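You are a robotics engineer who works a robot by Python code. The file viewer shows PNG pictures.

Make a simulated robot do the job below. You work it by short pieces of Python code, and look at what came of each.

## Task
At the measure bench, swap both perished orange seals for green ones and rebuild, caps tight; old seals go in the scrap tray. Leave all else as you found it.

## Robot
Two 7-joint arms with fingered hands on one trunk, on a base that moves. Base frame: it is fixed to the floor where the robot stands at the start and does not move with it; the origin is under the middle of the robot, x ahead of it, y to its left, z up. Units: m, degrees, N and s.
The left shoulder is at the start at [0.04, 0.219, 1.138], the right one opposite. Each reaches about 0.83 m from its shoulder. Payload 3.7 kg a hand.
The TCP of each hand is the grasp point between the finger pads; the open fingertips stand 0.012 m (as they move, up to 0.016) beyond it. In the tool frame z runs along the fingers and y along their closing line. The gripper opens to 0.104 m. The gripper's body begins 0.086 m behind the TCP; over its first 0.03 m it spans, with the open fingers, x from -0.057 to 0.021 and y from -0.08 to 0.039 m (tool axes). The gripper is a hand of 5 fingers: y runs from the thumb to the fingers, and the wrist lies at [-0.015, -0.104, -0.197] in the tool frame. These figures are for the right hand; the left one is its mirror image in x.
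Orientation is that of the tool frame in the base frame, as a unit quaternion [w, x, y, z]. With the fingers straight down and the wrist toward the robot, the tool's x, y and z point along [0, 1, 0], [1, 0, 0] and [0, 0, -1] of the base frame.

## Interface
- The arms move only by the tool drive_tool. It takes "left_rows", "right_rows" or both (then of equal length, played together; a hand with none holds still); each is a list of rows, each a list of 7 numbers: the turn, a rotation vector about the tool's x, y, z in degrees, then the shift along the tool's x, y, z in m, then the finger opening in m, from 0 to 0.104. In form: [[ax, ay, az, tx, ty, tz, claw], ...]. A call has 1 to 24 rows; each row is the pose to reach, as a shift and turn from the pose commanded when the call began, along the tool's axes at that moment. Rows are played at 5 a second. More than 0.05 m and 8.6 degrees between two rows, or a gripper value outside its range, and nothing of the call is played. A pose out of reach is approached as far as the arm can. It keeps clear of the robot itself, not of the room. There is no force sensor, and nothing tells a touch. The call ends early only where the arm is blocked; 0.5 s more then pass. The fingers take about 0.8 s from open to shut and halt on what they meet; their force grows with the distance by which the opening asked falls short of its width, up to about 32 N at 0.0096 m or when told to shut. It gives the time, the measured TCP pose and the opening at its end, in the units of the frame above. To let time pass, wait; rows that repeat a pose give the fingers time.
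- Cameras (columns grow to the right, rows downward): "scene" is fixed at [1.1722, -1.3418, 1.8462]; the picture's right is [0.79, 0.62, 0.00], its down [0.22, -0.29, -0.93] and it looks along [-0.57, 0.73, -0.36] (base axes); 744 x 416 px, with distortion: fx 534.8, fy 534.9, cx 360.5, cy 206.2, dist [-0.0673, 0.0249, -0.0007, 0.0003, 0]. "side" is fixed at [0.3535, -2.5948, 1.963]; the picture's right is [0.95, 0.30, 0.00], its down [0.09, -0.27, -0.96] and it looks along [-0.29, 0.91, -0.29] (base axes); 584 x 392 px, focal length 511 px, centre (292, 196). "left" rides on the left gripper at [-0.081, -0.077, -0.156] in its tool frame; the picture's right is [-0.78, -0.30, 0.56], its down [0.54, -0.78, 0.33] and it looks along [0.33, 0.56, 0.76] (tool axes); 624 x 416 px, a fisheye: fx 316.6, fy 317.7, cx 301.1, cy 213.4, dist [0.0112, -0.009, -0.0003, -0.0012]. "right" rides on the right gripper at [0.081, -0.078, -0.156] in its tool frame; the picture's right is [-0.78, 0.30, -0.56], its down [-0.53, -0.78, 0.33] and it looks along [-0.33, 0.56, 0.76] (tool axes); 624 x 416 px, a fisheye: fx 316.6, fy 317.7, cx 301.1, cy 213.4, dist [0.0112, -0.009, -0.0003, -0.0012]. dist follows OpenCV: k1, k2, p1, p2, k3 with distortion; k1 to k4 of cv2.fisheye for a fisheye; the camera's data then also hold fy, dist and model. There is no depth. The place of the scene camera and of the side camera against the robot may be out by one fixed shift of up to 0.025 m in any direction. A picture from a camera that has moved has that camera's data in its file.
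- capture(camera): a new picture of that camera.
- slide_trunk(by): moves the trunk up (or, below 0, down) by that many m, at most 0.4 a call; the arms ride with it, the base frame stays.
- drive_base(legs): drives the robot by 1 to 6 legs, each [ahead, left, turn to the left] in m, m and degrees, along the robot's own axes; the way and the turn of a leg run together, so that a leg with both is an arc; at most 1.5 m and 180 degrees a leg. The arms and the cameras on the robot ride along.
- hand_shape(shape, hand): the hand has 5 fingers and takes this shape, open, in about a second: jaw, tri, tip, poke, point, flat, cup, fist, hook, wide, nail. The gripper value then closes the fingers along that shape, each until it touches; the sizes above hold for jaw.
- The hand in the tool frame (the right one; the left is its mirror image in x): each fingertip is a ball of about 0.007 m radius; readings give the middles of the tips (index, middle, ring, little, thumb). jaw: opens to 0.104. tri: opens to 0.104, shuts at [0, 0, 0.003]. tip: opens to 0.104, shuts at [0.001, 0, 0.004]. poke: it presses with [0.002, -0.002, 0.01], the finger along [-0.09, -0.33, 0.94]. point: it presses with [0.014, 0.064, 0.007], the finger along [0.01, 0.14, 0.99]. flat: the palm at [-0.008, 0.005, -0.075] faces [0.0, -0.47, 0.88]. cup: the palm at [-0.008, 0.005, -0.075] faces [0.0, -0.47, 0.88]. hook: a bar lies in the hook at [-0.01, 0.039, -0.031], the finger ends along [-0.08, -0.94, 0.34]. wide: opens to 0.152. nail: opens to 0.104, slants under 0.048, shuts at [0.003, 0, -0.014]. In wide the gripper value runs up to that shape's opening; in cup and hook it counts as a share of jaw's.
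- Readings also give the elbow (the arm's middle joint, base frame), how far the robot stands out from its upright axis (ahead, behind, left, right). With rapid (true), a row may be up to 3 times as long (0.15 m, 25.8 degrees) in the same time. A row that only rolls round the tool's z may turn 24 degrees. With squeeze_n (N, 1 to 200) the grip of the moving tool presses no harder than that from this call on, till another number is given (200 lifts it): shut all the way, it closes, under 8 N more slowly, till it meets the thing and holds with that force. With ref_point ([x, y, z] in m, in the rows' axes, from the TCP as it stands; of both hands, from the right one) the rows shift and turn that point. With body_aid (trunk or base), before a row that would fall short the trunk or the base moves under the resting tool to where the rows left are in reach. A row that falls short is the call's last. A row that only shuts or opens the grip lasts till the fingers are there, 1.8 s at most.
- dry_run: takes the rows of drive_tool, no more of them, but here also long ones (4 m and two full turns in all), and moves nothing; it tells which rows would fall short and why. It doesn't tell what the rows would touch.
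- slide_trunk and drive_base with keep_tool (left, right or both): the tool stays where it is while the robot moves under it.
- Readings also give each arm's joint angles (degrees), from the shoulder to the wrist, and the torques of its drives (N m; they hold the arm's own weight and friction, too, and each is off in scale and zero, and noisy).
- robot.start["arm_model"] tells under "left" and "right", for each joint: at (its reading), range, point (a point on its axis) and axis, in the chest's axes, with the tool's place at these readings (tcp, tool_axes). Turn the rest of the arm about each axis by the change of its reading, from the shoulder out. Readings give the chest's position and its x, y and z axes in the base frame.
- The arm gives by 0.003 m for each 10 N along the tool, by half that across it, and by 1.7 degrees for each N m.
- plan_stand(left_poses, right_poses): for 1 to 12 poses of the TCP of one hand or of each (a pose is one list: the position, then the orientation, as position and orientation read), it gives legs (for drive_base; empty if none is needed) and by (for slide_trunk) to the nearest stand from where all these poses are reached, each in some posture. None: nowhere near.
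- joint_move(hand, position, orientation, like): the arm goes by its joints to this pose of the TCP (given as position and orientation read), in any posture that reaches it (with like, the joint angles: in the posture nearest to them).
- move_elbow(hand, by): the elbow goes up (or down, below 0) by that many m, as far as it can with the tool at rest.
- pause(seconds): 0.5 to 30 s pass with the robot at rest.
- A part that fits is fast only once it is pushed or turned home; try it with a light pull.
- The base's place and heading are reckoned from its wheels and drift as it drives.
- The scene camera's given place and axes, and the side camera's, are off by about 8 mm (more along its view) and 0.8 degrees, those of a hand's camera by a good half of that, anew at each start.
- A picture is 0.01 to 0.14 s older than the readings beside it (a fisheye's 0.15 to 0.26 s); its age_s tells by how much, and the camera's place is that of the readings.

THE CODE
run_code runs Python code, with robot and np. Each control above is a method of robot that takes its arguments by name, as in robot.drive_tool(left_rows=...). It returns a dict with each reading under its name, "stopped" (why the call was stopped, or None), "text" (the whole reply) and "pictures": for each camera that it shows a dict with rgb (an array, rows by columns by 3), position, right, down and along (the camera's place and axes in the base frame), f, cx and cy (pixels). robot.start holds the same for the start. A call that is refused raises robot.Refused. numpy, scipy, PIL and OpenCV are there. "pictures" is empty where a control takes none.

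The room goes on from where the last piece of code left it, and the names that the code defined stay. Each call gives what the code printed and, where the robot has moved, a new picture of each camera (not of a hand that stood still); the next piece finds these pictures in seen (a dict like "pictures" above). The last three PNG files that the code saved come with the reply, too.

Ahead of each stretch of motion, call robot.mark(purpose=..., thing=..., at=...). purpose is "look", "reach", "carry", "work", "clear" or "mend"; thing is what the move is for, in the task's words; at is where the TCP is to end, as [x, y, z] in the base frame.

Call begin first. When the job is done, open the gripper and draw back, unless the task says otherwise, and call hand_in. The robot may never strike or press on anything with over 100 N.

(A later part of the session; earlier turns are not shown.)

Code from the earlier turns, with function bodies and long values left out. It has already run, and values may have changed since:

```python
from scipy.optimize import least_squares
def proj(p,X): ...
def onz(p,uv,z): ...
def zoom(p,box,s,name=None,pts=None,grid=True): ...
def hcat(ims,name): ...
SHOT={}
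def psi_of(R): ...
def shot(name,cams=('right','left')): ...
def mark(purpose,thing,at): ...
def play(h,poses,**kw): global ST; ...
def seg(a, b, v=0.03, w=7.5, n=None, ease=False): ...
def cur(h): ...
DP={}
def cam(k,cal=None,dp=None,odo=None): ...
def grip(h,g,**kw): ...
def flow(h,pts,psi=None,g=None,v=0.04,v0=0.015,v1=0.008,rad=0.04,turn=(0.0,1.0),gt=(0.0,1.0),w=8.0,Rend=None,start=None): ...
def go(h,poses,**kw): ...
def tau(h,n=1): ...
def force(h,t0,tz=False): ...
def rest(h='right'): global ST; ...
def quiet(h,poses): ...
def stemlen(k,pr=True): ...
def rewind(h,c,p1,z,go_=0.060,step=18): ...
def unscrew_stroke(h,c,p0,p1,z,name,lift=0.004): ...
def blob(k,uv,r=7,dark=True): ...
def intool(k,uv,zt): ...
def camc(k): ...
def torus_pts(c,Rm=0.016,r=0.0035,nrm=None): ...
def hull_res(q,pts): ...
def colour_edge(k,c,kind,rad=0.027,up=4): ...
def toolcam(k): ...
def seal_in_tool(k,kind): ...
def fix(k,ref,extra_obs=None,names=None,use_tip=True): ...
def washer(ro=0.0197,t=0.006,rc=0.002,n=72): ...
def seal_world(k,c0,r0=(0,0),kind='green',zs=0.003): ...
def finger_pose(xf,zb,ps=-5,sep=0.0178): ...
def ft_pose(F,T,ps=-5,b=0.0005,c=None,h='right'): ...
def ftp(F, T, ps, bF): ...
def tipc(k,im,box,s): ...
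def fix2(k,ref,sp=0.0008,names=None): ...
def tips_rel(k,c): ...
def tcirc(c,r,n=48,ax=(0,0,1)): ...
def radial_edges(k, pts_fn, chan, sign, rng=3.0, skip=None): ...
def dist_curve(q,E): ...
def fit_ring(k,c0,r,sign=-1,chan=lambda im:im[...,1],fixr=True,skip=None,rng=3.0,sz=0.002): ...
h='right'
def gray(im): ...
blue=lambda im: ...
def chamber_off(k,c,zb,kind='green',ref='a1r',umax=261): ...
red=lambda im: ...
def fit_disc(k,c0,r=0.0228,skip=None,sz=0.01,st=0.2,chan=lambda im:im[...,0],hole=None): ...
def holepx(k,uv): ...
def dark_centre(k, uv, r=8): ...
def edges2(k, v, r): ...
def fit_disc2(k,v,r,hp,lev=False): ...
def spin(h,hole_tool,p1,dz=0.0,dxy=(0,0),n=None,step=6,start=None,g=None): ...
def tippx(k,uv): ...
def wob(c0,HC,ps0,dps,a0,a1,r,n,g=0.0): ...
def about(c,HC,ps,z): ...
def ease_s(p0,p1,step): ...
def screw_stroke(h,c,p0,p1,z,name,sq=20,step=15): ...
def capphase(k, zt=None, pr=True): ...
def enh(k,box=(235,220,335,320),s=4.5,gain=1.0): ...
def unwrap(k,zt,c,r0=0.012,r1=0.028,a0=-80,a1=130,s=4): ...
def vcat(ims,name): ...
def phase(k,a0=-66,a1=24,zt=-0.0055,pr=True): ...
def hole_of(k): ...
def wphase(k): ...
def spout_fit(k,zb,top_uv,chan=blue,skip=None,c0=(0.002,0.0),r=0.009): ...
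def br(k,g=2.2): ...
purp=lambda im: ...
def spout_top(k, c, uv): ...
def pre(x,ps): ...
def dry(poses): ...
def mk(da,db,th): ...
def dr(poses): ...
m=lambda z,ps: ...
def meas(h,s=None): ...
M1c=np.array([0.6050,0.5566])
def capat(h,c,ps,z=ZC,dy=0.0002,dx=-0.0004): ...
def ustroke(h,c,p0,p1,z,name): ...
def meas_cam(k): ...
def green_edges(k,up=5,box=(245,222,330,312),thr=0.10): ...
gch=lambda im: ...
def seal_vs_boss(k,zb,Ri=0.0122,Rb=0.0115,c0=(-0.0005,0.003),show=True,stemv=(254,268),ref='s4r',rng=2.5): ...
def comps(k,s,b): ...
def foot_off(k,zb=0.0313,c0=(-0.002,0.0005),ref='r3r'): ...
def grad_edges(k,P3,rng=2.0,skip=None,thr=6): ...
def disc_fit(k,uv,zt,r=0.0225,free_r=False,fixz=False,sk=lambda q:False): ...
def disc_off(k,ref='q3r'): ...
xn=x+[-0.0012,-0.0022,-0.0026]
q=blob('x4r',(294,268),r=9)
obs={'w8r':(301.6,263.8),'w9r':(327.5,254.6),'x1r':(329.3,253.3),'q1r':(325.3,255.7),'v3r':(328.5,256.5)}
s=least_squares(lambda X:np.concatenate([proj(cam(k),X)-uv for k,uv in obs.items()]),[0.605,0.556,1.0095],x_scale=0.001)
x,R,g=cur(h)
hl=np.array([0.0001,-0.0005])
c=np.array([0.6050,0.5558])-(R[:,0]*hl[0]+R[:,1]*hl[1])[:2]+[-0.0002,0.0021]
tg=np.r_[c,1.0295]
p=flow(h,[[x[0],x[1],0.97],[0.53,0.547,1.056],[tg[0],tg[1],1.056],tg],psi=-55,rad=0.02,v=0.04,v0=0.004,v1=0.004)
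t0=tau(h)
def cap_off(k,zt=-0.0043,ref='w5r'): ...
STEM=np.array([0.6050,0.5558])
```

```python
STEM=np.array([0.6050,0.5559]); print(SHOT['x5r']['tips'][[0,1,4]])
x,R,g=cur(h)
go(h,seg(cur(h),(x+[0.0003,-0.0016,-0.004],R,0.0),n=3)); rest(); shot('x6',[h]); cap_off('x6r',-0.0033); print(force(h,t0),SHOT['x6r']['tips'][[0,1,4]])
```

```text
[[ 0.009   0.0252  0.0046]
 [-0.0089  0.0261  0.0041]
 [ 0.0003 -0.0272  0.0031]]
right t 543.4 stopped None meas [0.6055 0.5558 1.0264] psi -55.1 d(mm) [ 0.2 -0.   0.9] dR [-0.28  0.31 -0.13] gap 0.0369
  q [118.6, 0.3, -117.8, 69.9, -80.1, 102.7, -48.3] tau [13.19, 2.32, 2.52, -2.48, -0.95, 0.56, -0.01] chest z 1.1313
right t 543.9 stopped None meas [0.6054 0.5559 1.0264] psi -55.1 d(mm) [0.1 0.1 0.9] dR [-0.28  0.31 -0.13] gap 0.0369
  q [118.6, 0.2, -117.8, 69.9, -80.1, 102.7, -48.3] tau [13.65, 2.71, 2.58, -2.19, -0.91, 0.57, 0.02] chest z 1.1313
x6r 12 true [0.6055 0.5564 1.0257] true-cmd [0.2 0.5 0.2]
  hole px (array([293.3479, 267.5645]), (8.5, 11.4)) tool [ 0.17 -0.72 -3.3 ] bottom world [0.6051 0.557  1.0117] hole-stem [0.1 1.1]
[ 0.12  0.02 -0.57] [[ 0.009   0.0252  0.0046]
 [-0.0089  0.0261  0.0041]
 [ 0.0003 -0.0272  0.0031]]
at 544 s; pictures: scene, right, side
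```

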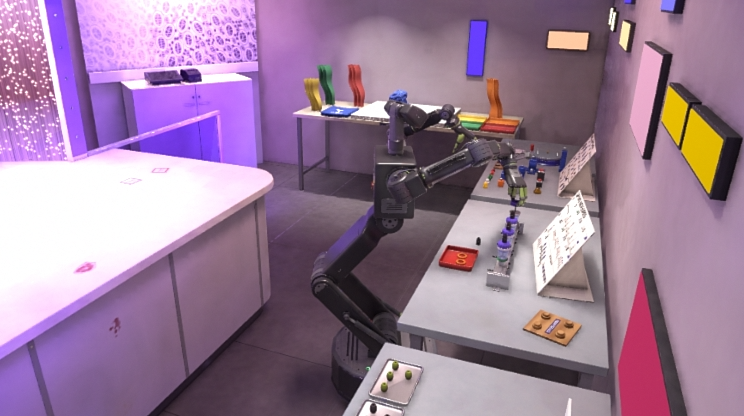

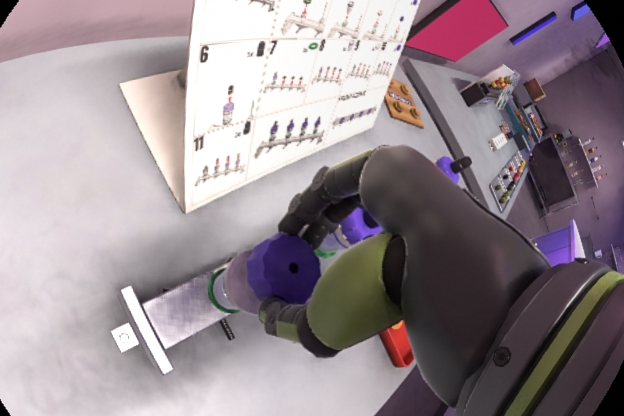

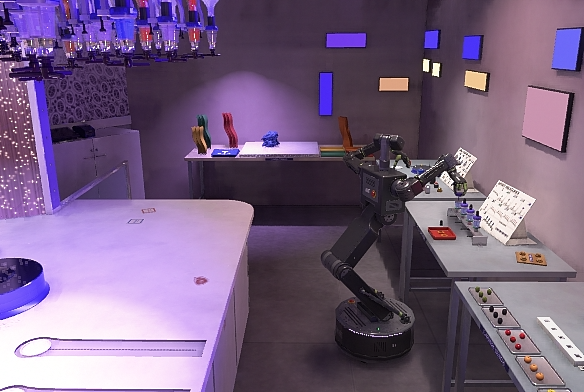

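```python
x,R,g=cur(h); d=np.array([-0.0001,-0.0010,0])
go(h,[(x+d+[0,0,z],R,0.0) for z in (-0.0003,-0.0008,-0.0016,-0.0026,-0.0036,-0.0046)]); shot('x7',[h]); cap_off('x7r',-0.0033); print(force(h,t0),SHOT['x7r']['tips'][[0,1,4]])
hcat([zoom(br(k,1.3),(225,220,340,320),5.4) for k in ['x6r','x7r']],'a.png')
```

```text
right t 545.4 stopped None meas [0.6059 0.5535 1.0228] psi -55.2 d(mm) [ 0.7 -1.4  1.9] dR [-0.24  0.08 -0.24] gap 0.0367
  q [118.6, 0.8, -117.9, 70.9, -80.4, 102.4, -47.8] tau [10.6, 2.53, 2.07, -1.62, -0.35, 0.08, 0.03] chest z 1.1314
x7r 12 true [0.6053 0.5532 1.0227] true-cmd [ 0.1 -1.6  1.8]
  hole px (array([292.7548, 267.566 ]), (9.4, 11.0)) tool [ 0.52 -0.92 -3.3 ] bottom world [0.6052 0.5542 1.0087] hole-stem [ 0.2 -1.7]
[-0.45 -0.71  5.06] [[ 0.009   0.0252  0.0046]
 [-0.0089  0.0261  0.0041]
 [ 0.0009 -0.027   0.0024]]
at 545 s; pictures: scene, right, side, a.png
```

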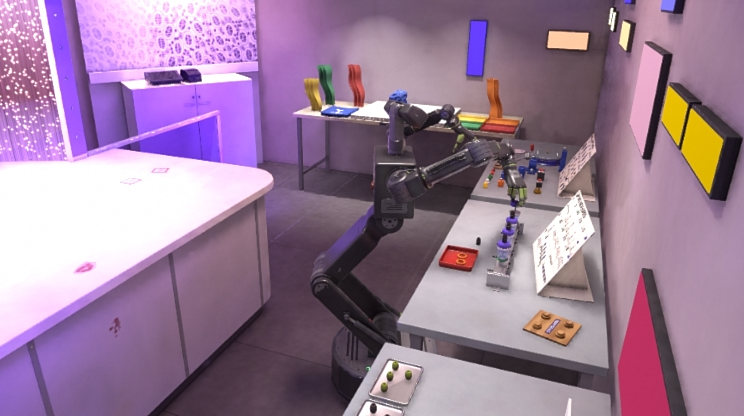

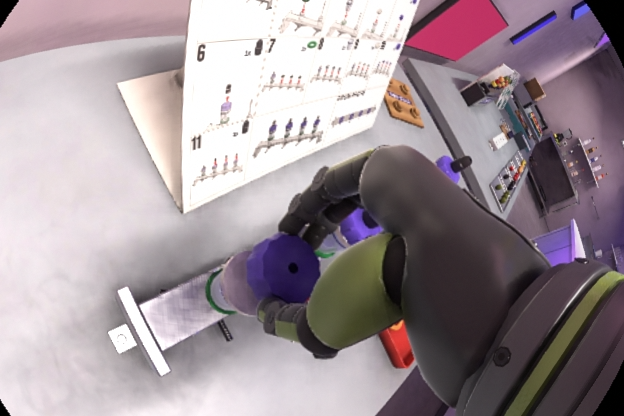

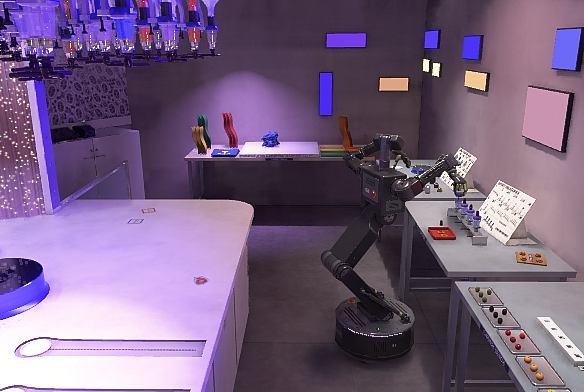

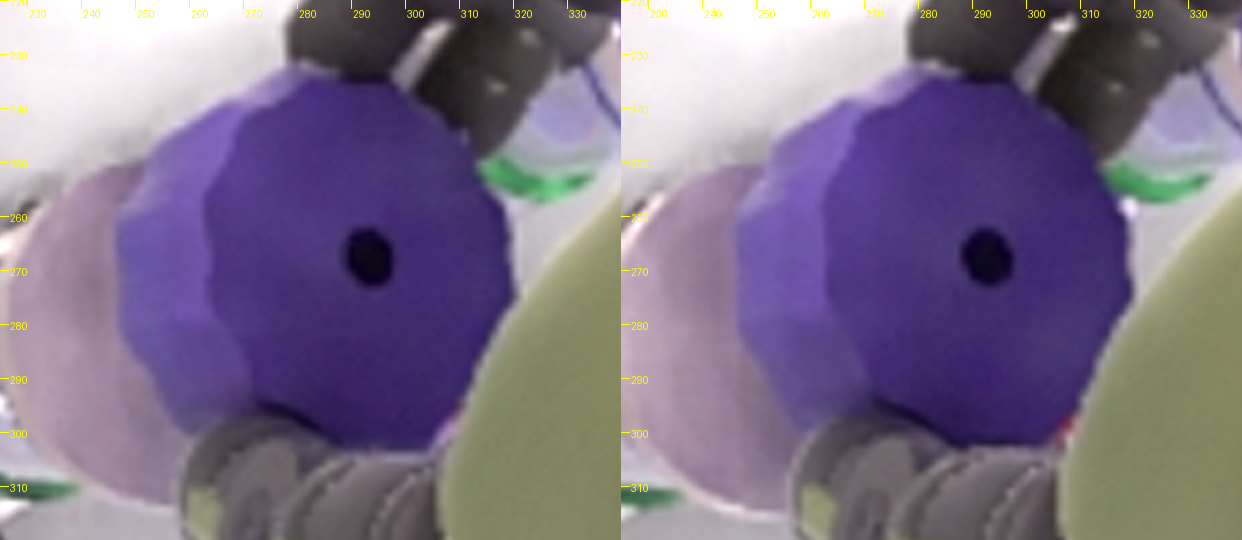

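```python
HC=(0.0003,-0.0008)
go(h,spin(h,HC,-49,dz=0.0003,dxy=(-0.0002,0.0016),n=5)); shot('x8',[h]); cap_off('x8r',-0.0033); print(force(h,t0),SHOT['x8r']['tips'][[0,1,4]])
hcat([zoom(br(k,1.3),(225,220,340,320),5.4) for k in ['x7r','x8r']],'a.png')
```

```text
right t 547.0 stopped None meas [0.6044 0.5545 1.0219] psi -49.1 d(mm) [-0.6 -2.   0.7] dR [-0.25  0.07 -0.13] gap 0.0368
  q [119.1, 2.2, -117.5, 74.4, -82.6, 99.6, -50.8] tau [13.22, 2.21, 2.78, -2.36, -0.9, 0.52, 0.05] chest z 1.1313
x8r 10 true [0.605  0.5554 1.0209] true-cmd [-0.1 -1.1 -0.3]
  hole px (array([292.6666, 267.6465]), (9.4, 11.1)) tool [ 0.56 -0.99 -3.3 ] bottom world [0.6048 0.5565 1.0069] hole-stem [-0.2  0.6]
[ 0.06 -0.5  -0.4 ] [[ 0.009   0.0252  0.0046]
 [-0.0089  0.0261  0.0041]
 [ 0.0009 -0.027   0.0024]]
at 547 s; pictures: scene, right, side, a.png
```

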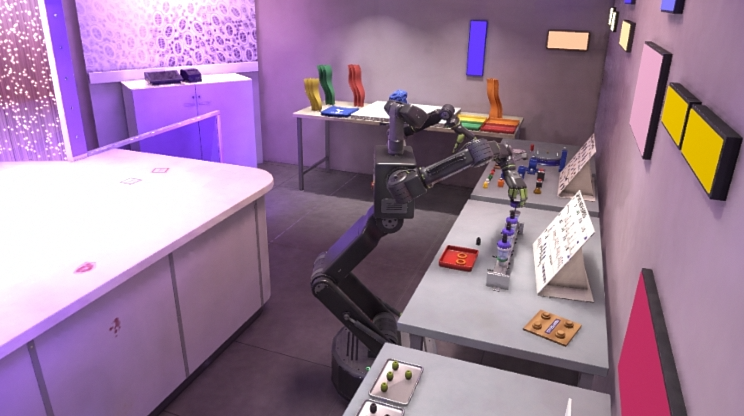

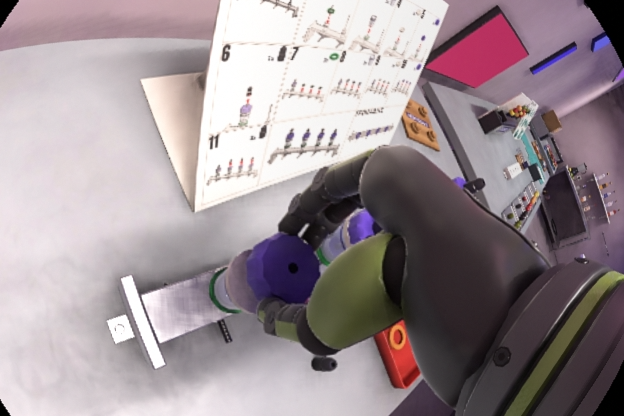

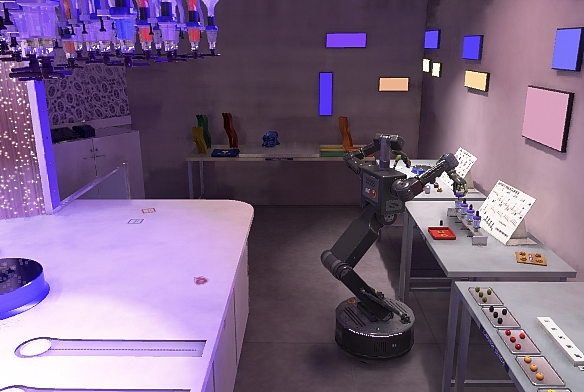

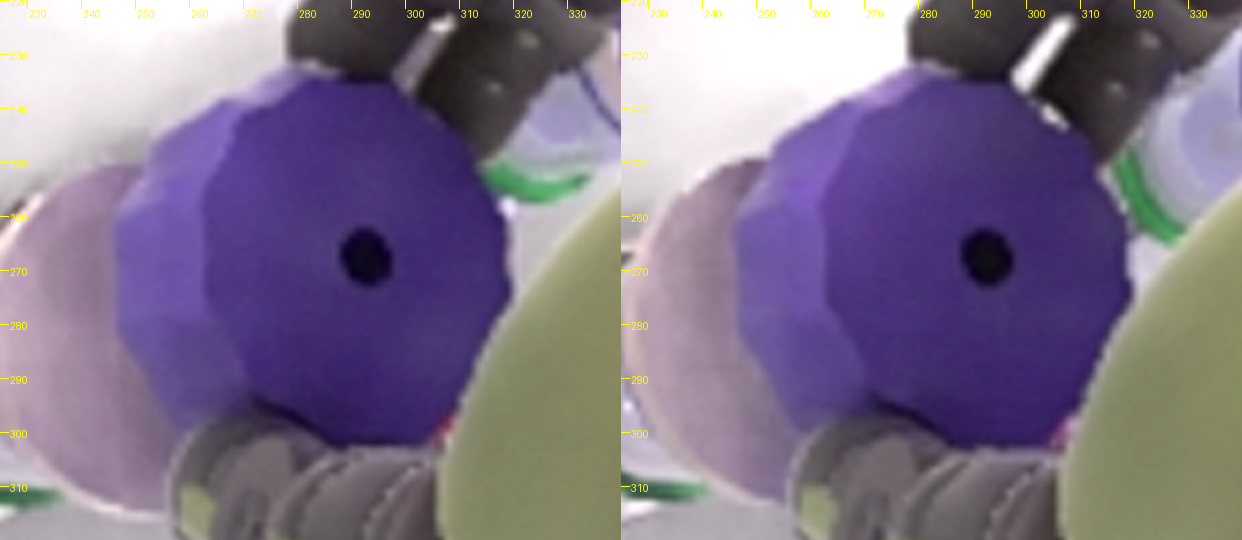

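```python
x,R,g=cur(h); c0=(x+R[:,0]*HC[0]+R[:,1]*HC[1])[:2]; print(c0)
def cc(ps):
    cb=capat(h,M1c,ps,1.0,dy=0,dx=0)[:2]; t=np.clip((ps+49)/60,0,1); return c0*(1-t)+(cb+[-0.0003,-0.0002])*t
p=[about(cc(ps),HC,ps,z) for ps,z in [(-45,1.0197),(-38,1.0175),(-28,1.015),(-18,1.0128)]]
go(h,p); shot('x9',[h]); print(force(h,t0))
hcat([zoom(br(k,1.3),(225,220,340,320),5.4) for k in ['x8r','x9r']],'a.png')
```

```text
[0.6048 0.5573]
Traceback (most recent call last):
  File "code218", line 5, in <module>
    go(h,p); shot('x9',[h]); print(force(h,t0))
    ~~^^^^^
  File "code21", line 25, in go
    if check(h,poses): return play(h,poses,**kw)
                              ~~~~^^^^^^^^^^^^^^
  File "code11", line 27, in play
    r=robot.drive_tool(**{h+'_rows':[row(x0,R0,x,R,g) for x,R,g in ch]},**kw)
Refused: row 3 steps farther than a row can; nothing moved
at 547 s; pictures: scene, side
```

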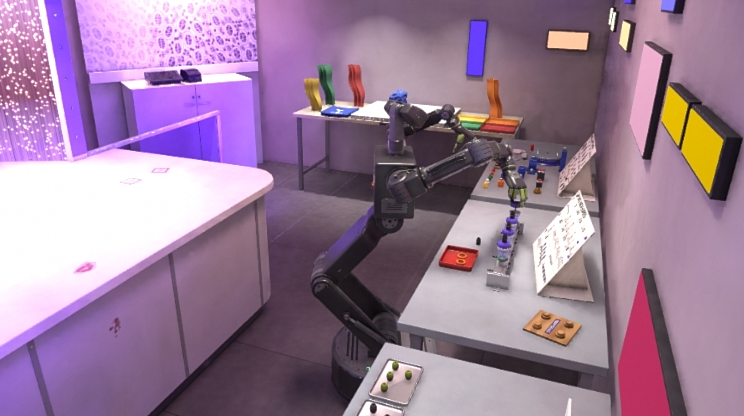

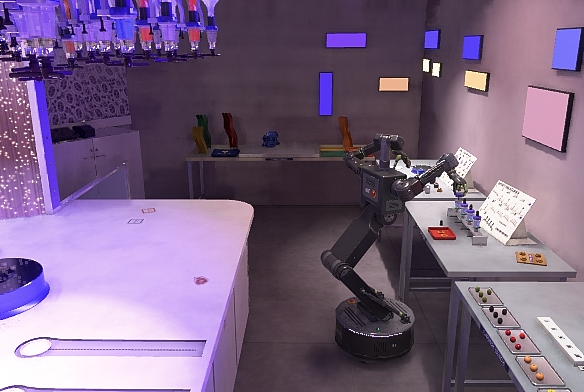

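```python
p=[about(cc(ps),HC,ps,z) for ps,z in [(-45,1.0199),(-38,1.0182),(-30,1.0163),(-22,1.0145),(-14,1.0128)]]
go(h,p); shot('x9',[h]); print(force(h,t0))
hcat([zoom(br(k,1.3),(225,220,340,320),5.4) for k in ['x8r','x9r']],'a.png')
```

```text
right t 548.4 stopped None meas [0.6051 0.5548 1.0122] psi -13.9 d(mm) [-0.7 -1.9 -0.6] dR [-0.42  0.29  0.11] gap 0.036
  q [121.6, 12.9, -116.8, 92.6, -95.3, 81.8, -71.9] tau [11.96, 2.25, 3.13, -1.9, -1.04, 0.54, -0.08] chest z 1.1331
[ 1.53 -0.12  0.12]
at 548 s; pictures: scene, right, side, a.png
```

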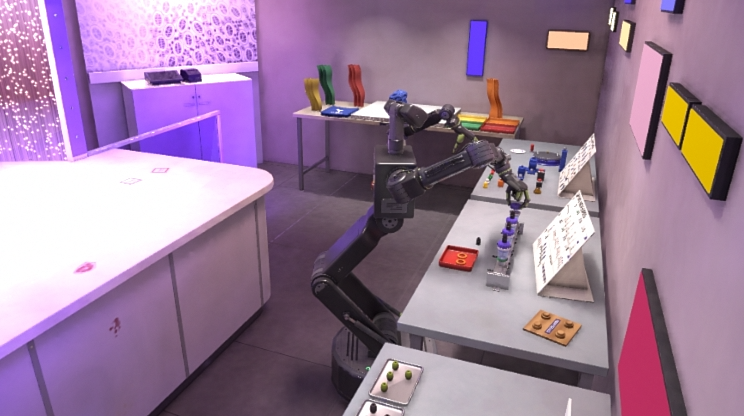

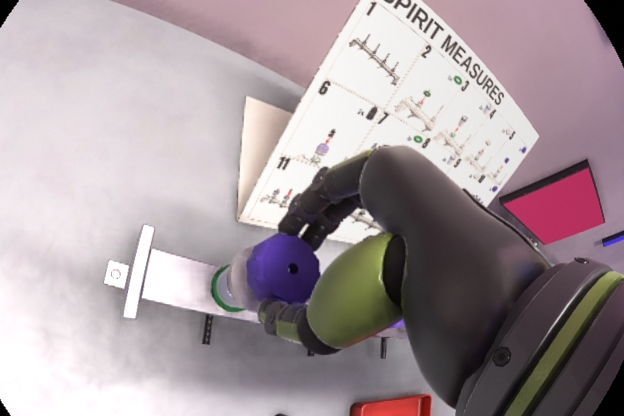

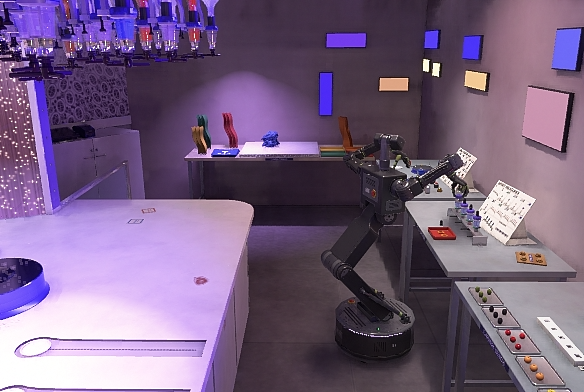

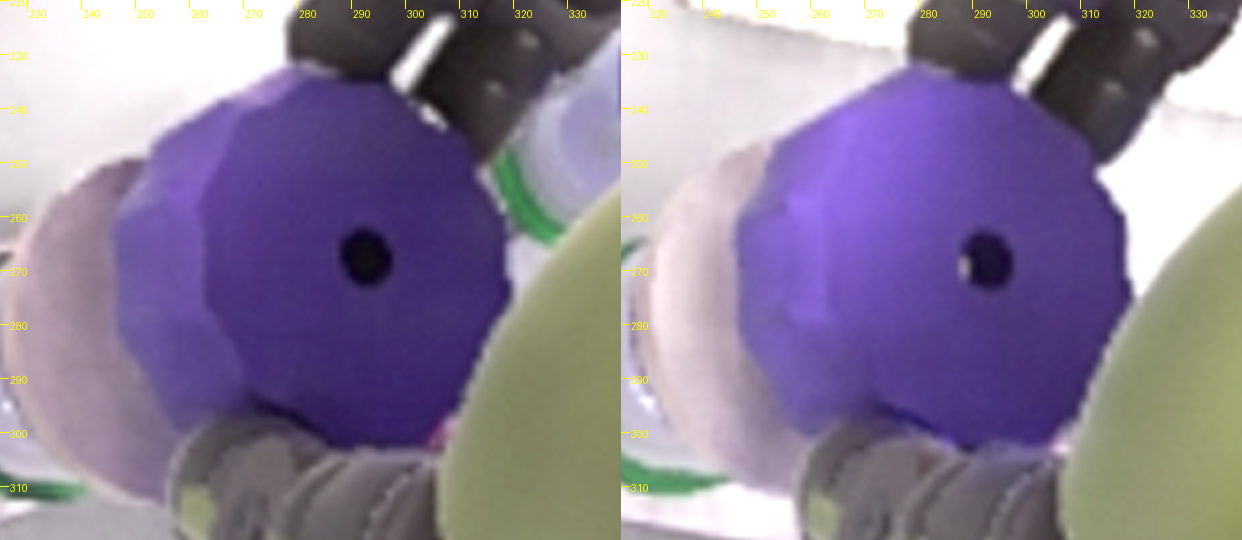

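```python
pss=np.r_[-14+np.cumsum([6,8.2,8.2,8.2,8.2,8.2,8.2,8.2,8,6,3.6])]; print(pss)
zs=np.interp(pss,[-14,55,67],[1.0128,0.9985,0.9968])
p=[about(cc(ps),HC,ps,z) for ps,z in zip(pss,zs)]
go(h,p); shot('y1',[h]); t1=tau(h); stemlen('y1r')
hcat([zoom(br(k,1.3),(225,220,340,320),5.4) for k in ['x9r','y1r','o9r']],'a.png')
for k in ['j7r','j8r','j9r','k1ar','k1br','k2ar','k2br','k3ar','k3br','k4ar','k4br','k5ar','k53r','k6ar','k61r','k7ar','k71r','k80r']:
    try: print(k,SHOT[k]['cmd'][0],SHOT[k]['meas'][0],round(psi_of(SHOT[k]['cmd'][1])),round(stemlen(k,False),1))
    except Exception as e: print(k,e)
```

```text
[-8.   0.2  8.4 16.6 24.8 33.  41.2 49.4 57.4 63.4 67. ]
right t 551.0 stopped None meas [0.6053 0.5562 0.9964] psi 67.3 d(mm) [-1.8 -1.2 -0.4] dR [0.25 0.03 0.26] gap 0.0354
  q [109.3, 34.8, -105.8, 94.2, -80.8, 47.6, -169.5] tau [12.77, 0.04, 4.46, -2.29, -1.05, -0.65, -0.16] chest z 1.1323
y1r stem px 17.7
code41:6: RuntimeWarning: invalid value encountered in scalar divide
  w=stem*keep; cy=(w*yy).sum()/w.sum(); t=np.arange(-90,30,0.1); d=np.array([0.95,-0.31])
j7r [0.601  0.3184 1.0215] [0.5997 0.3169 1.0236] 6 0
j8r [0.5995 0.319  0.996 ] [0.5992 0.3181 0.9964] 45 19.2
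j9r [0.5961 0.3144 0.9925] [0.5979 0.3139 0.9956] -133 18.6
k1ar [0.5978 0.3159 0.992 ] [0.5979 0.3141 0.9931] 45 19.8
k1br [0.5988 0.3169 0.9905] [0.5995 0.3162 0.9924] -133 16.2
k2ar [0.5978 0.3159 0.9915] [0.5984 0.3152 0.9919] 45 21.1
k2br [0.5988 0.3169 0.99  ] [0.5999 0.3159 0.9906] -133 15.7
k3ar [0.5978 0.3159 0.991 ] [0.5984 0.3138 0.9913] 45 22.0
k3br [0.5988 0.3169 0.9895] [0.5994 0.3161 0.9912] -133 17.1
k4ar [0.5978 0.3159 0.9905] [0.5984 0.3136 0.9902] 45 22.3
k4br [0.5988 0.3169 0.989 ] [0.5978 0.3182 0.9886] -133 8.3
k5ar [0.5978 0.3159 0.99  ] [0.5983 0.3146 0.9889] 45 22.7
k53r [0.5988 0.3169 0.9893] [0.5974 0.3156 0.9894] -133 18.2
k6ar [0.5977 0.3168 0.989 ] [0.5971 0.314  0.9883] -30 22.9
k61r [0.5981 0.3171 0.9888] [0.5961 0.3155 0.9901] -72 22.0
k7ar [0.5986 0.3179 0.9898] [0.5975 0.315  0.9897] 2 23.2
k71r [0.5992 0.3178 0.9898] [0.5973 0.3146 0.9932] -55 21.4
k80r [0.5993 0.3176 0.9892] [0.601  0.3173 0.9888] -75 16.7
at 551 s; pictures: scene, right, side, a.png
```

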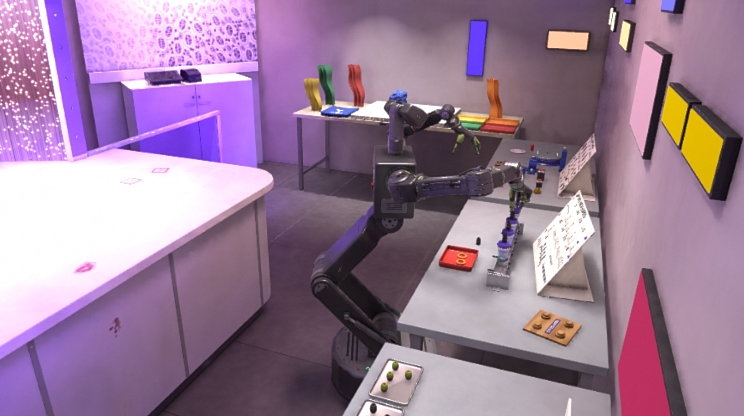

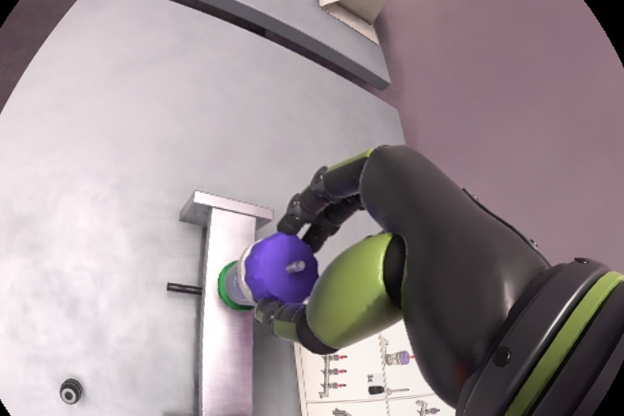

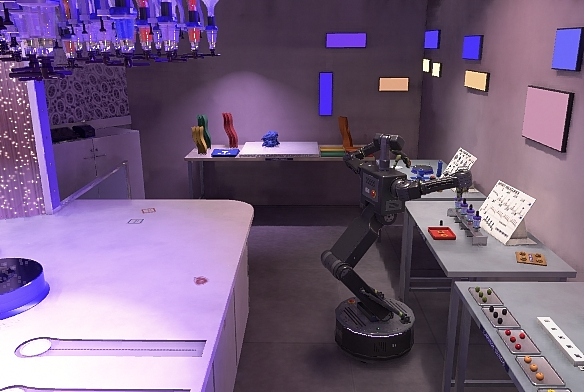

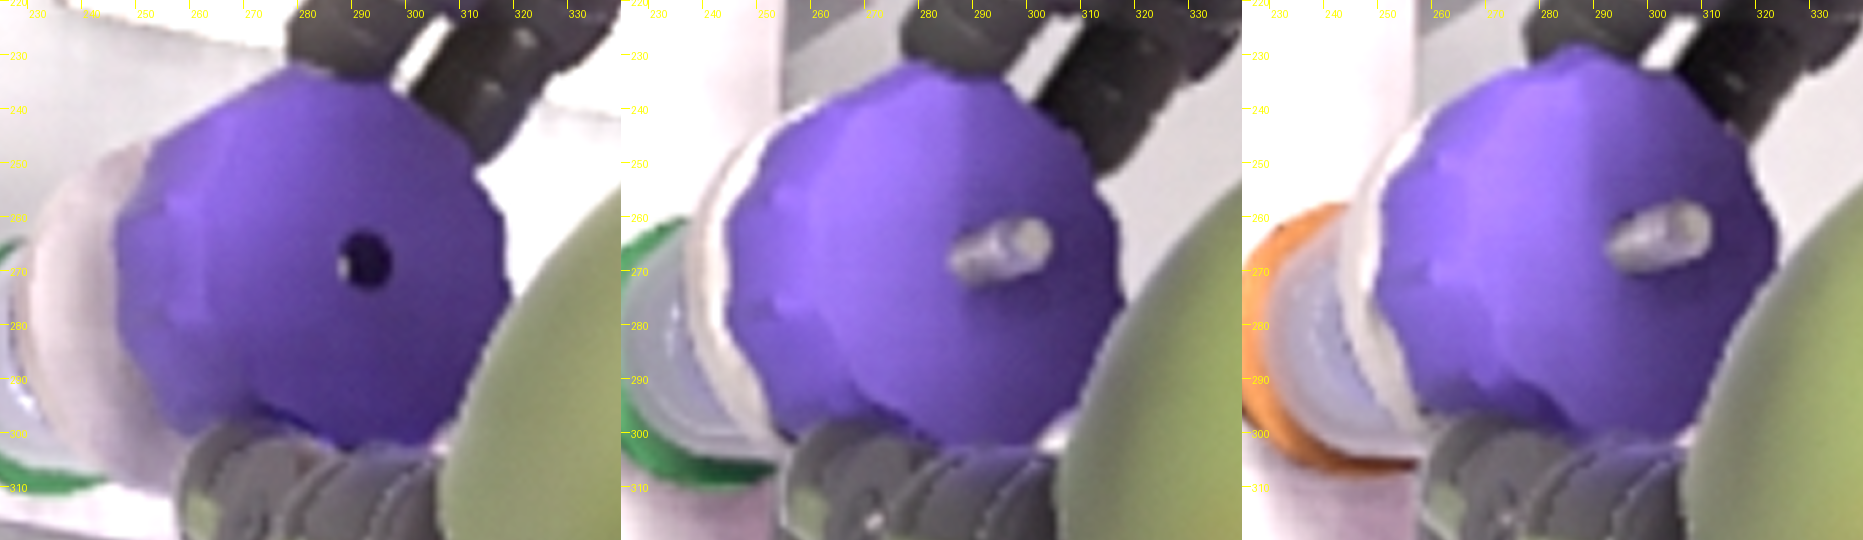

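```python
mark('work','screw the cap of measure 1 tight',[0.605,0.5566,0.990])
p=[about(cc(67),HC,67,0.9952),about(cc(67),HC,67,0.9937)]
s=ease_s(67,-105,13)
p+=[about(cc(67-172*t),HC,67-172*t,0.9937-0.0012*t) for t in s]
print(len(p),quiet(h,p))
go(h,p); shot('y2',[h]); stemlen('y2r'); wphase('y2r'); print(SHOT['y2r']['tips'][[0,1,4]])
hcat([zoom(br(k,1.3),(225,220,340,320),5.4) for k in ['y1r','y2r']],'a.png')
```

```text
18 True
right t 555.1 stopped None meas [0.6037 0.5551 0.9952] psi -104.8 d(mm) [-0.6 -1.4  2.7] dR [-0.03 -0.11  0.16] gap 0.0375
  q [110.3, -15.0, -140.2, 33.6, -47.0, 115.2, -24.6] tau [10.6, 2.74, 0.44, -1.95, -0.32, -0.18, 0.08] chest z 1.1309
y2r stem px 18.3
y2r psi -104.8 phase 13.9 world 28.7
[[ 0.0086  0.0248  0.0033]
 [-0.0088  0.025   0.0034]
 [ 0.001  -0.0275  0.0024]]
at 555 s; pictures: scene, right, side, a.png
```

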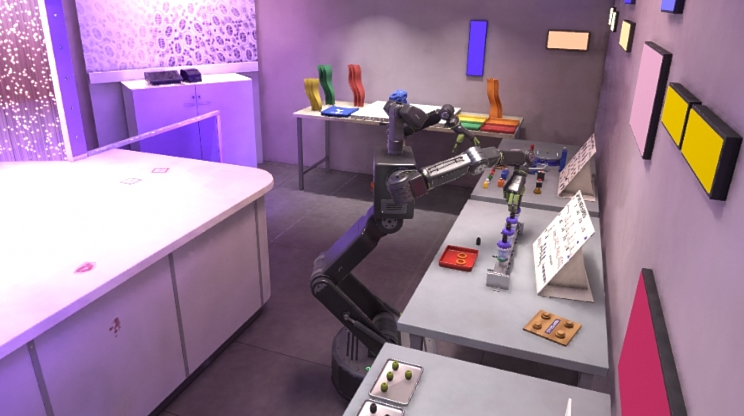

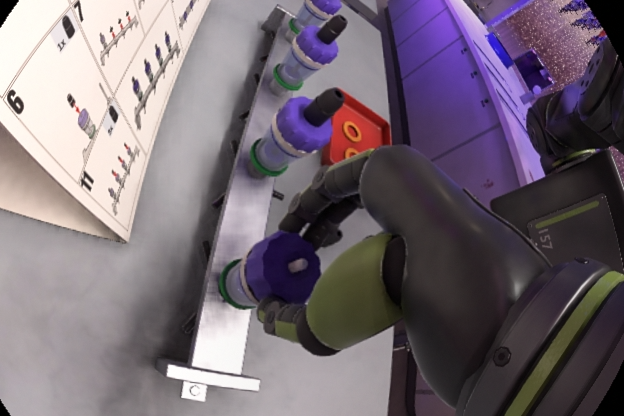

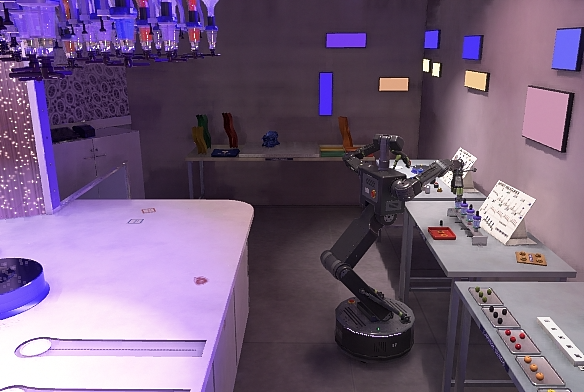

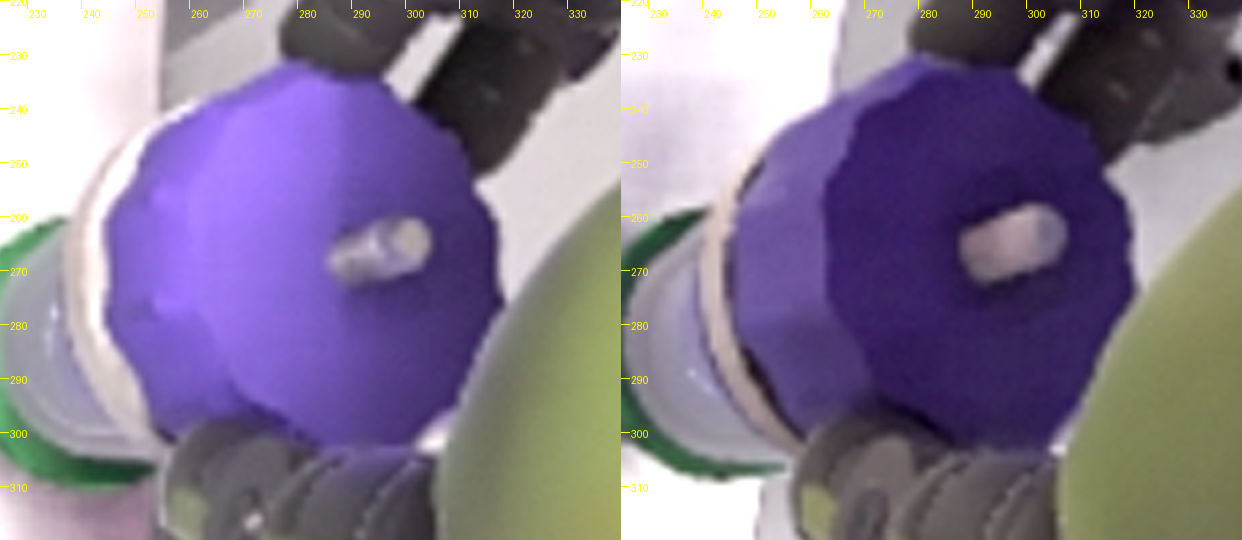

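```python
for i,z in [(2,0.9925),(3,0.9920)]:
    if not screw_stroke(h,M1c,67,-105,z,'y%d'%(i+1)): break
    stemlen('y%dar'%(i+1)); wphase('y%dbr'%(i+1)); print(SHOT['y%dbr'%(i+1)]['tips'][[0,1,4]].tolist())
hcat([zoom(br(k,1.3),(225,220,340,320),4.2) for k in ['y3ar','y3br','y4ar','y4br']],'a.png')
```

```text
right t 558.8 stopped None meas [0.607  0.5551 0.9917] psi 66.9 d(mm) [ 0.6 -1.8 -0.5] dR [-0.28  0.23 -0.09] gap 0.0598
  q [109.1, 34.5, -106.4, 94.1, -81.0, 47.4, -169.2] tau [12.61, 0.11, 4.65, -1.03, -0.35, -0.7, 0.06] chest z 1.1324
right t 560.5 stopped None meas [0.6069 0.5549 0.9915] psi 66.8 d(mm) [ 0.6 -2.  -0.7] dR [-0.14  0.29 -0.2 ] gap 0.0358
  q [109.1, 34.5, -106.5, 94.2, -81.1, 47.3, -168.9] tau [12.86, -1.62, 4.71, -1.08, 0.01, -0.7, 0.15] chest z 1.1324
  tips [[0.0089, 0.0256, 0.0033], [-0.0093, 0.0226, 0.0032], [-0.0002, -0.0285, 0.003]]
right t 563.9 stopped None meas [0.6025 0.5549 0.9917] psi -105.3 d(mm) [-3.6 -2.5  1. ] dR [-0.11  0.03 -0.29] gap 0.0343
  q [110.0, -16.1, -142.9, 32.5, -44.7, 115.2, -25.1] tau [14.78, 3.56, 0.22, -3.71, -1.62, -0.49, 0.16] chest z 1.1293
y3ar stem px 19.4
y3br psi -105.3 phase 6.9 world 22.2
[[0.0089, 0.0256, 0.0033], [-0.0088, 0.0238, 0.0036], [-0.0001, -0.0273, 0.0026]]
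right t 567.7 stopped None meas [0.6053 0.5561 0.9922] psi 66.7 d(mm) [-1.1 -0.9  0.5] dR [-0.29 -0.14 -0.32] gap 0.0602
  q [110.1, 34.4, -107.6, 94.6, -81.2, 46.6, -168.4] tau [12.49, 0.11, 4.63, -1.22, -0.12, -0.56, 0.01] chest z 1.1321
right t 569.2 stopped None meas [0.6049 0.5558 0.9918] psi 66.6 d(mm) [-1.5 -1.2  0.1] dR [-0.19 -0.17 -0.43] gap 0.0377
  q [110.1, 34.4, -107.6, 94.7, -81.3, 46.6, -168.1] tau [12.89, 0.38, 4.52, -1.13, -0.41, -0.64, 0.04] chest z 1.1321
  tips [[0.0091, 0.0248, 0.0042], [-0.0088, 0.0238, 0.0042], [-0.0006, -0.0286, 0.0026]]
right t 572.5 stopped None meas [0.6048 0.5546 0.9913] psi -105.3 d(mm) [-1.2 -2.8  1.1] dR [-0.52  0.27 -0.29] gap 0.0359
  q [109.1, -16.0, -142.6, 32.1, -45.5, 115.2, -25.1] tau [14.08, 4.02, 0.06, -3.17, -1.28, -0.3, 0.13] chest z 1.1336
y4ar stem px 19.8
y4br psi -105.3 phase -1.2 world 14.0
[[0.0078, 0.0253, 0.0036], [-0.01, 0.0244, 0.0028], [0.0016, -0.0267, 0.0029]]
at 573 s; pictures: scene, right, side, a.png
```

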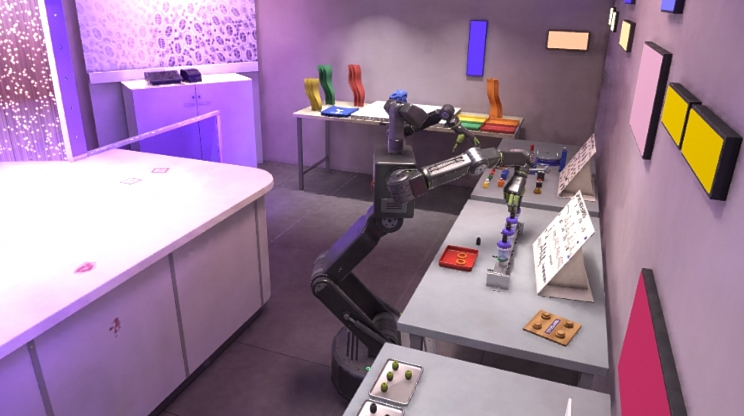

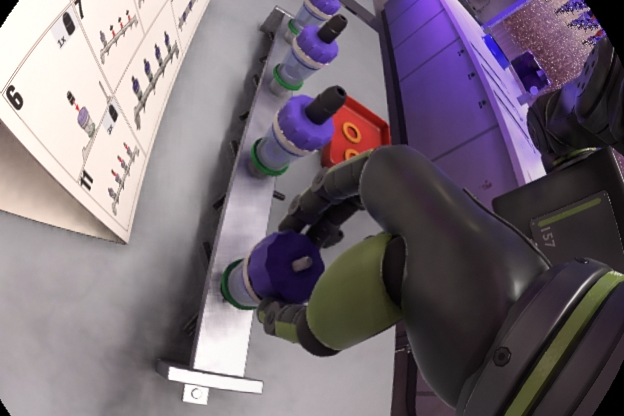

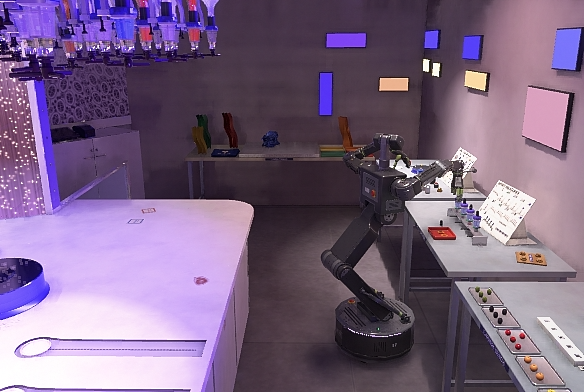

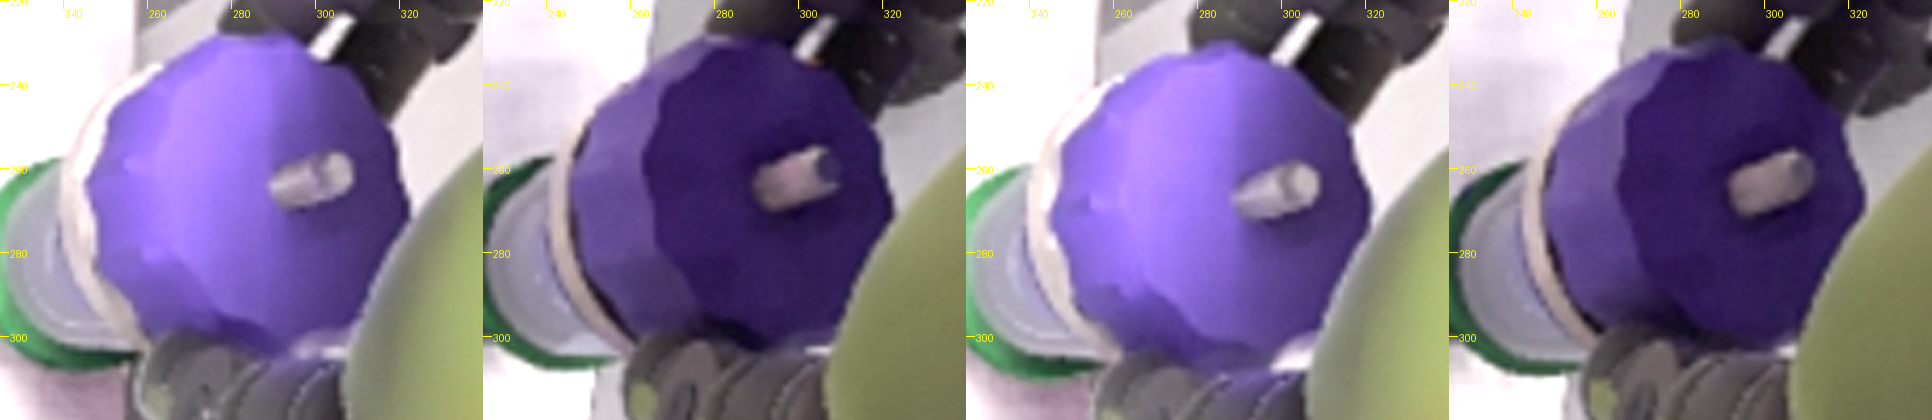

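```python
for i,z in [(4,0.9912),(5,0.9906)]:
    if not screw_stroke(h,M1c,67,-105,z,'y%d'%(i+1)): break
    stemlen('y%dar'%(i+1)); wphase('y%dbr'%(i+1)); print(SHOT['y%dbr'%(i+1)]['tips'][[0,1,4]].tolist())
hcat([zoom(br(k,1.3),(225,220,340,320),4.2) for k in ['y5ar','y5br','y6ar','y6br']],'a.png')
for k in ['o1r','o2r','o3r','o4r','o5r','o6r','o7r','o8r','o9r']:
    try: print(k,SHOT[k]['meas'][0],round(psi_of(SHOT[k]['cmd'][1])),round(stemlen(k,False),1))
    except Exception as e: print(k,e)
```

```text
right t 576.6 stopped None meas [0.6054 0.5547 0.9915] psi 66.9 d(mm) [-1.  -2.3  0.6] dR [-0.29 -0.14 -0.09] gap 0.0598
  q [110.2, 34.4, -107.8, 94.8, -80.9, 46.4, -168.6] tau [12.35, -0.34, 4.67, -1.45, -0.1, -0.52, 0.02] chest z 1.1329
right t 577.9 stopped None meas [0.6051 0.5546 0.9911] psi 66.8 d(mm) [-1.2 -2.4  0.2] dR [-0.4 -0.1 -0.2] gap 0.038
  q [110.2, 34.4, -107.8, 94.8, -80.9, 46.5, -168.4] tau [12.95, 0.35, 4.43, -1.19, -0.34, -0.58, 0.05] chest z 1.1329
  tips [[0.0086, 0.0257, 0.0037], [-0.0093, 0.0262, 0.0037], [-0.0001, -0.0272, 0.0029]]
right t 581.2 stopped None meas [0.6046 0.5549 0.9913] psi -105.4 d(mm) [-1.5 -2.5  1.9] dR [-0.22  0.06 -0.41] gap 0.0341
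  q [108.9, -15.4, -140.0, 32.6, -47.6, 115.3, -24.0] tau [13.7, 1.19, 1.17, -3.0, -0.01, -0.01, -0.07] chest z 1.134
y5ar stem px 10.7
y5br psi -105.4 phase -9.2 world 6.2
[[0.0095, 0.0251, 0.0041], [-0.0091, 0.0246, 0.0044], [-0.0001, -0.0272, 0.0029]]
right t 585.0 stopped None meas [0.6056 0.5563 0.9908] psi 66.8 d(mm) [-0.8 -0.7  0.5] dR [-0.28  0.23 -0.2 ] gap 0.0608
  q [109.2, 34.4, -107.0, 94.4, -81.5, 46.9, -168.5] tau [12.79, 0.16, 4.71, -1.28, -0.15, -0.53, 0.02] chest z 1.1339
right t 587.0 stopped None meas [0.6056 0.5556 0.9906] psi 66.6 d(mm) [-0.7 -1.4  0.3] dR [-0.43  0.16 -0.43] gap 0.0363
  q [109.3, 34.3, -107.0, 94.5, -81.7, 47.0, -168.0] tau [13.64, -1.93, 5.13, -0.41, 0.41, -0.82, 0.18] chest z 1.1352
  tips [[0.009, 0.0257, 0.0038], [-0.0092, 0.0243, 0.0042], [-0.0002, -0.0283, 0.0032]]
right t 590.3 stopped None meas [0.6023 0.5567 0.9902] psi -105.3 d(mm) [-3.7 -0.7  1.4] dR [-0.05  0.25 -0.29] gap 0.0349
  q [109.7, -16.3, -143.5, 32.4, -44.1, 114.8, -25.0] tau [14.69, 3.14, 0.29, -3.92, -1.45, -1.04, 0.24] chest z 1.131
y6ar stem px 21.4
y6br psi -105.3 phase 14.4 world 29.7
[[0.0089, 0.0256, 0.0046], [-0.0092, 0.0243, 0.0042], [0.0017, -0.0255, 0.0034]]
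o1r [0.6054 0.555  0.9905] -105 22.3
o2r [0.6058 0.5551 0.99  ] -105 22.5
o3r [0.6051 0.5547 0.9903] -89 17.1
o4r [0.6012 0.5561 0.9916] 67 22.5
o5r [0.6021 0.5544 0.9915] 67 22.0
o6r [0.6055 0.5552 0.9922] 67 20.8
o7r [0.6059 0.5543 0.9917] 67 20.4
o8r [0.6052 0.5559 0.9907] 67 11.8
o9r [0.6033 0.5547 0.9927] 67 19.6
at 590 s; pictures: scene, side, a.png
```

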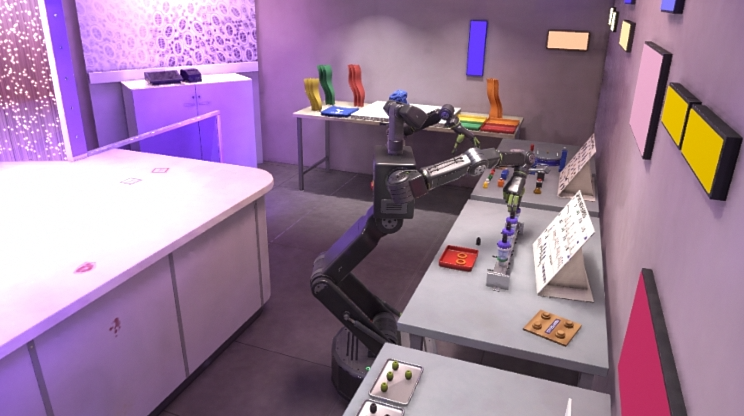

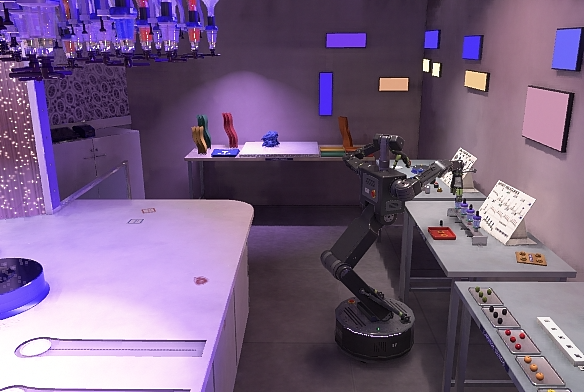

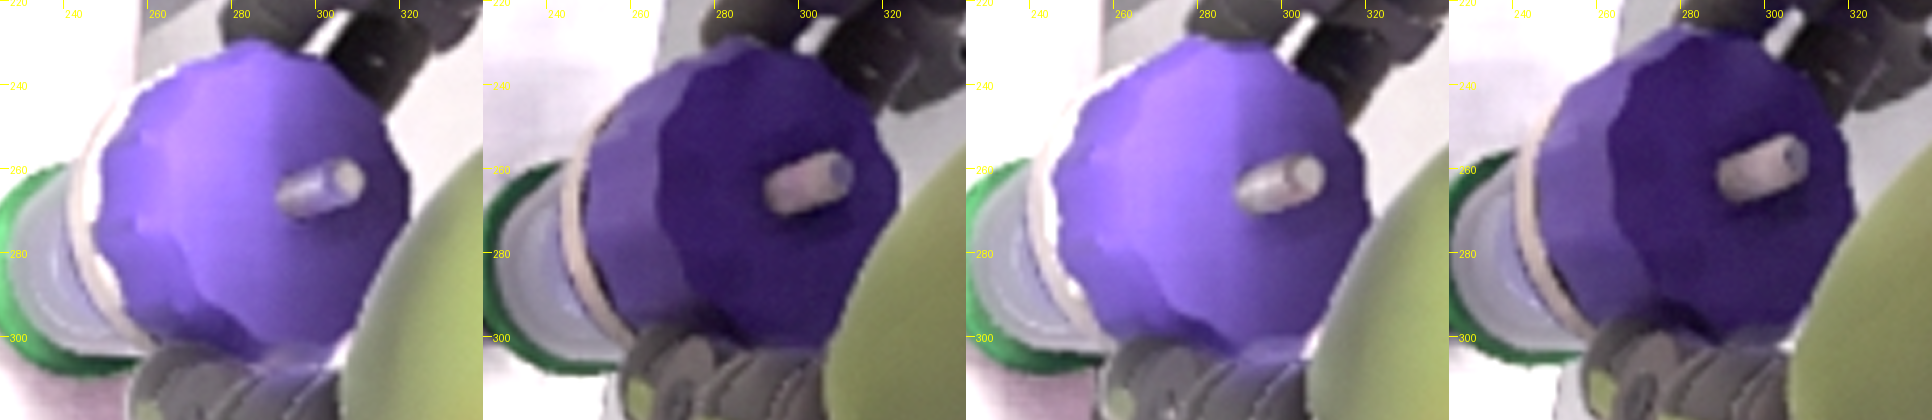

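```python
screw_stroke(h,M1c,67,-105,0.9902,'y7')
stemlen('y7ar'); stemlen('y7br'); wphase('y7br'); print(SHOT['y7br']['tips'][[0,1,4]].tolist()); wphase('o1r'); wphase('o2r')
hcat([zoom(br(k,1.3),(225,220,340,320),4.2) for k in ['y7ar','y6br','y7br','o2r']],'a.png')
```

```text
right t 594.1 stopped None meas [0.6052 0.5576 0.9915] psi 66.8 d(mm) [-1.1  0.6  1.6] dR [-0.21  0.08 -0.2 ] gap 0.0594
  q [109.7, 34.3, -107.3, 94.5, -81.2, 46.7, -168.5] tau [12.69, -0.01, 4.8, -1.32, -0.12, -0.62, 0.01] chest z 1.1327
right t 595.6 stopped None meas [0.6051 0.5574 0.9915] psi 66.7 d(mm) [-1.3  0.4  1.6] dR [-0.21  0.08 -0.32] gap 0.0378
  q [109.7, 34.3, -107.3, 94.6, -81.3, 46.7, -168.3] tau [12.96, -0.02, 4.55, -1.14, -0.11, -0.52, 0.01] chest z 1.1327
  tips [[0.0089, 0.0239, 0.0037], [-0.0093, 0.0245, 0.0042], [-0.0001, -0.0288, 0.0031]]
right t 598.9 stopped None meas [0.6035 0.5551 0.9904] psi -105.1 d(mm) [-2.5 -2.3  2. ] dR [-0.22  0.06 -0.06] gap 0.0361
  q [109.5, -15.4, -140.8, 33.3, -46.7, 115.0, -24.1] tau [14.56, 2.26, 0.83, -3.34, -0.74, -0.42, 0.07] chest z 1.1319
y7ar stem px 22.2
y7br stem px 22.0
y7br psi -105.1 phase 2.0 world 17.0
[[0.009, 0.0253, 0.0039], [-0.0094, 0.0237, 0.0026], [0.0009, -0.0281, 0.0031]]
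o1r psi -105.2 phase 13.2 world 28.4
o2r psi -105.1 phase 13.2 world 28.3
at 599 s; pictures: scene, side, a.png
```

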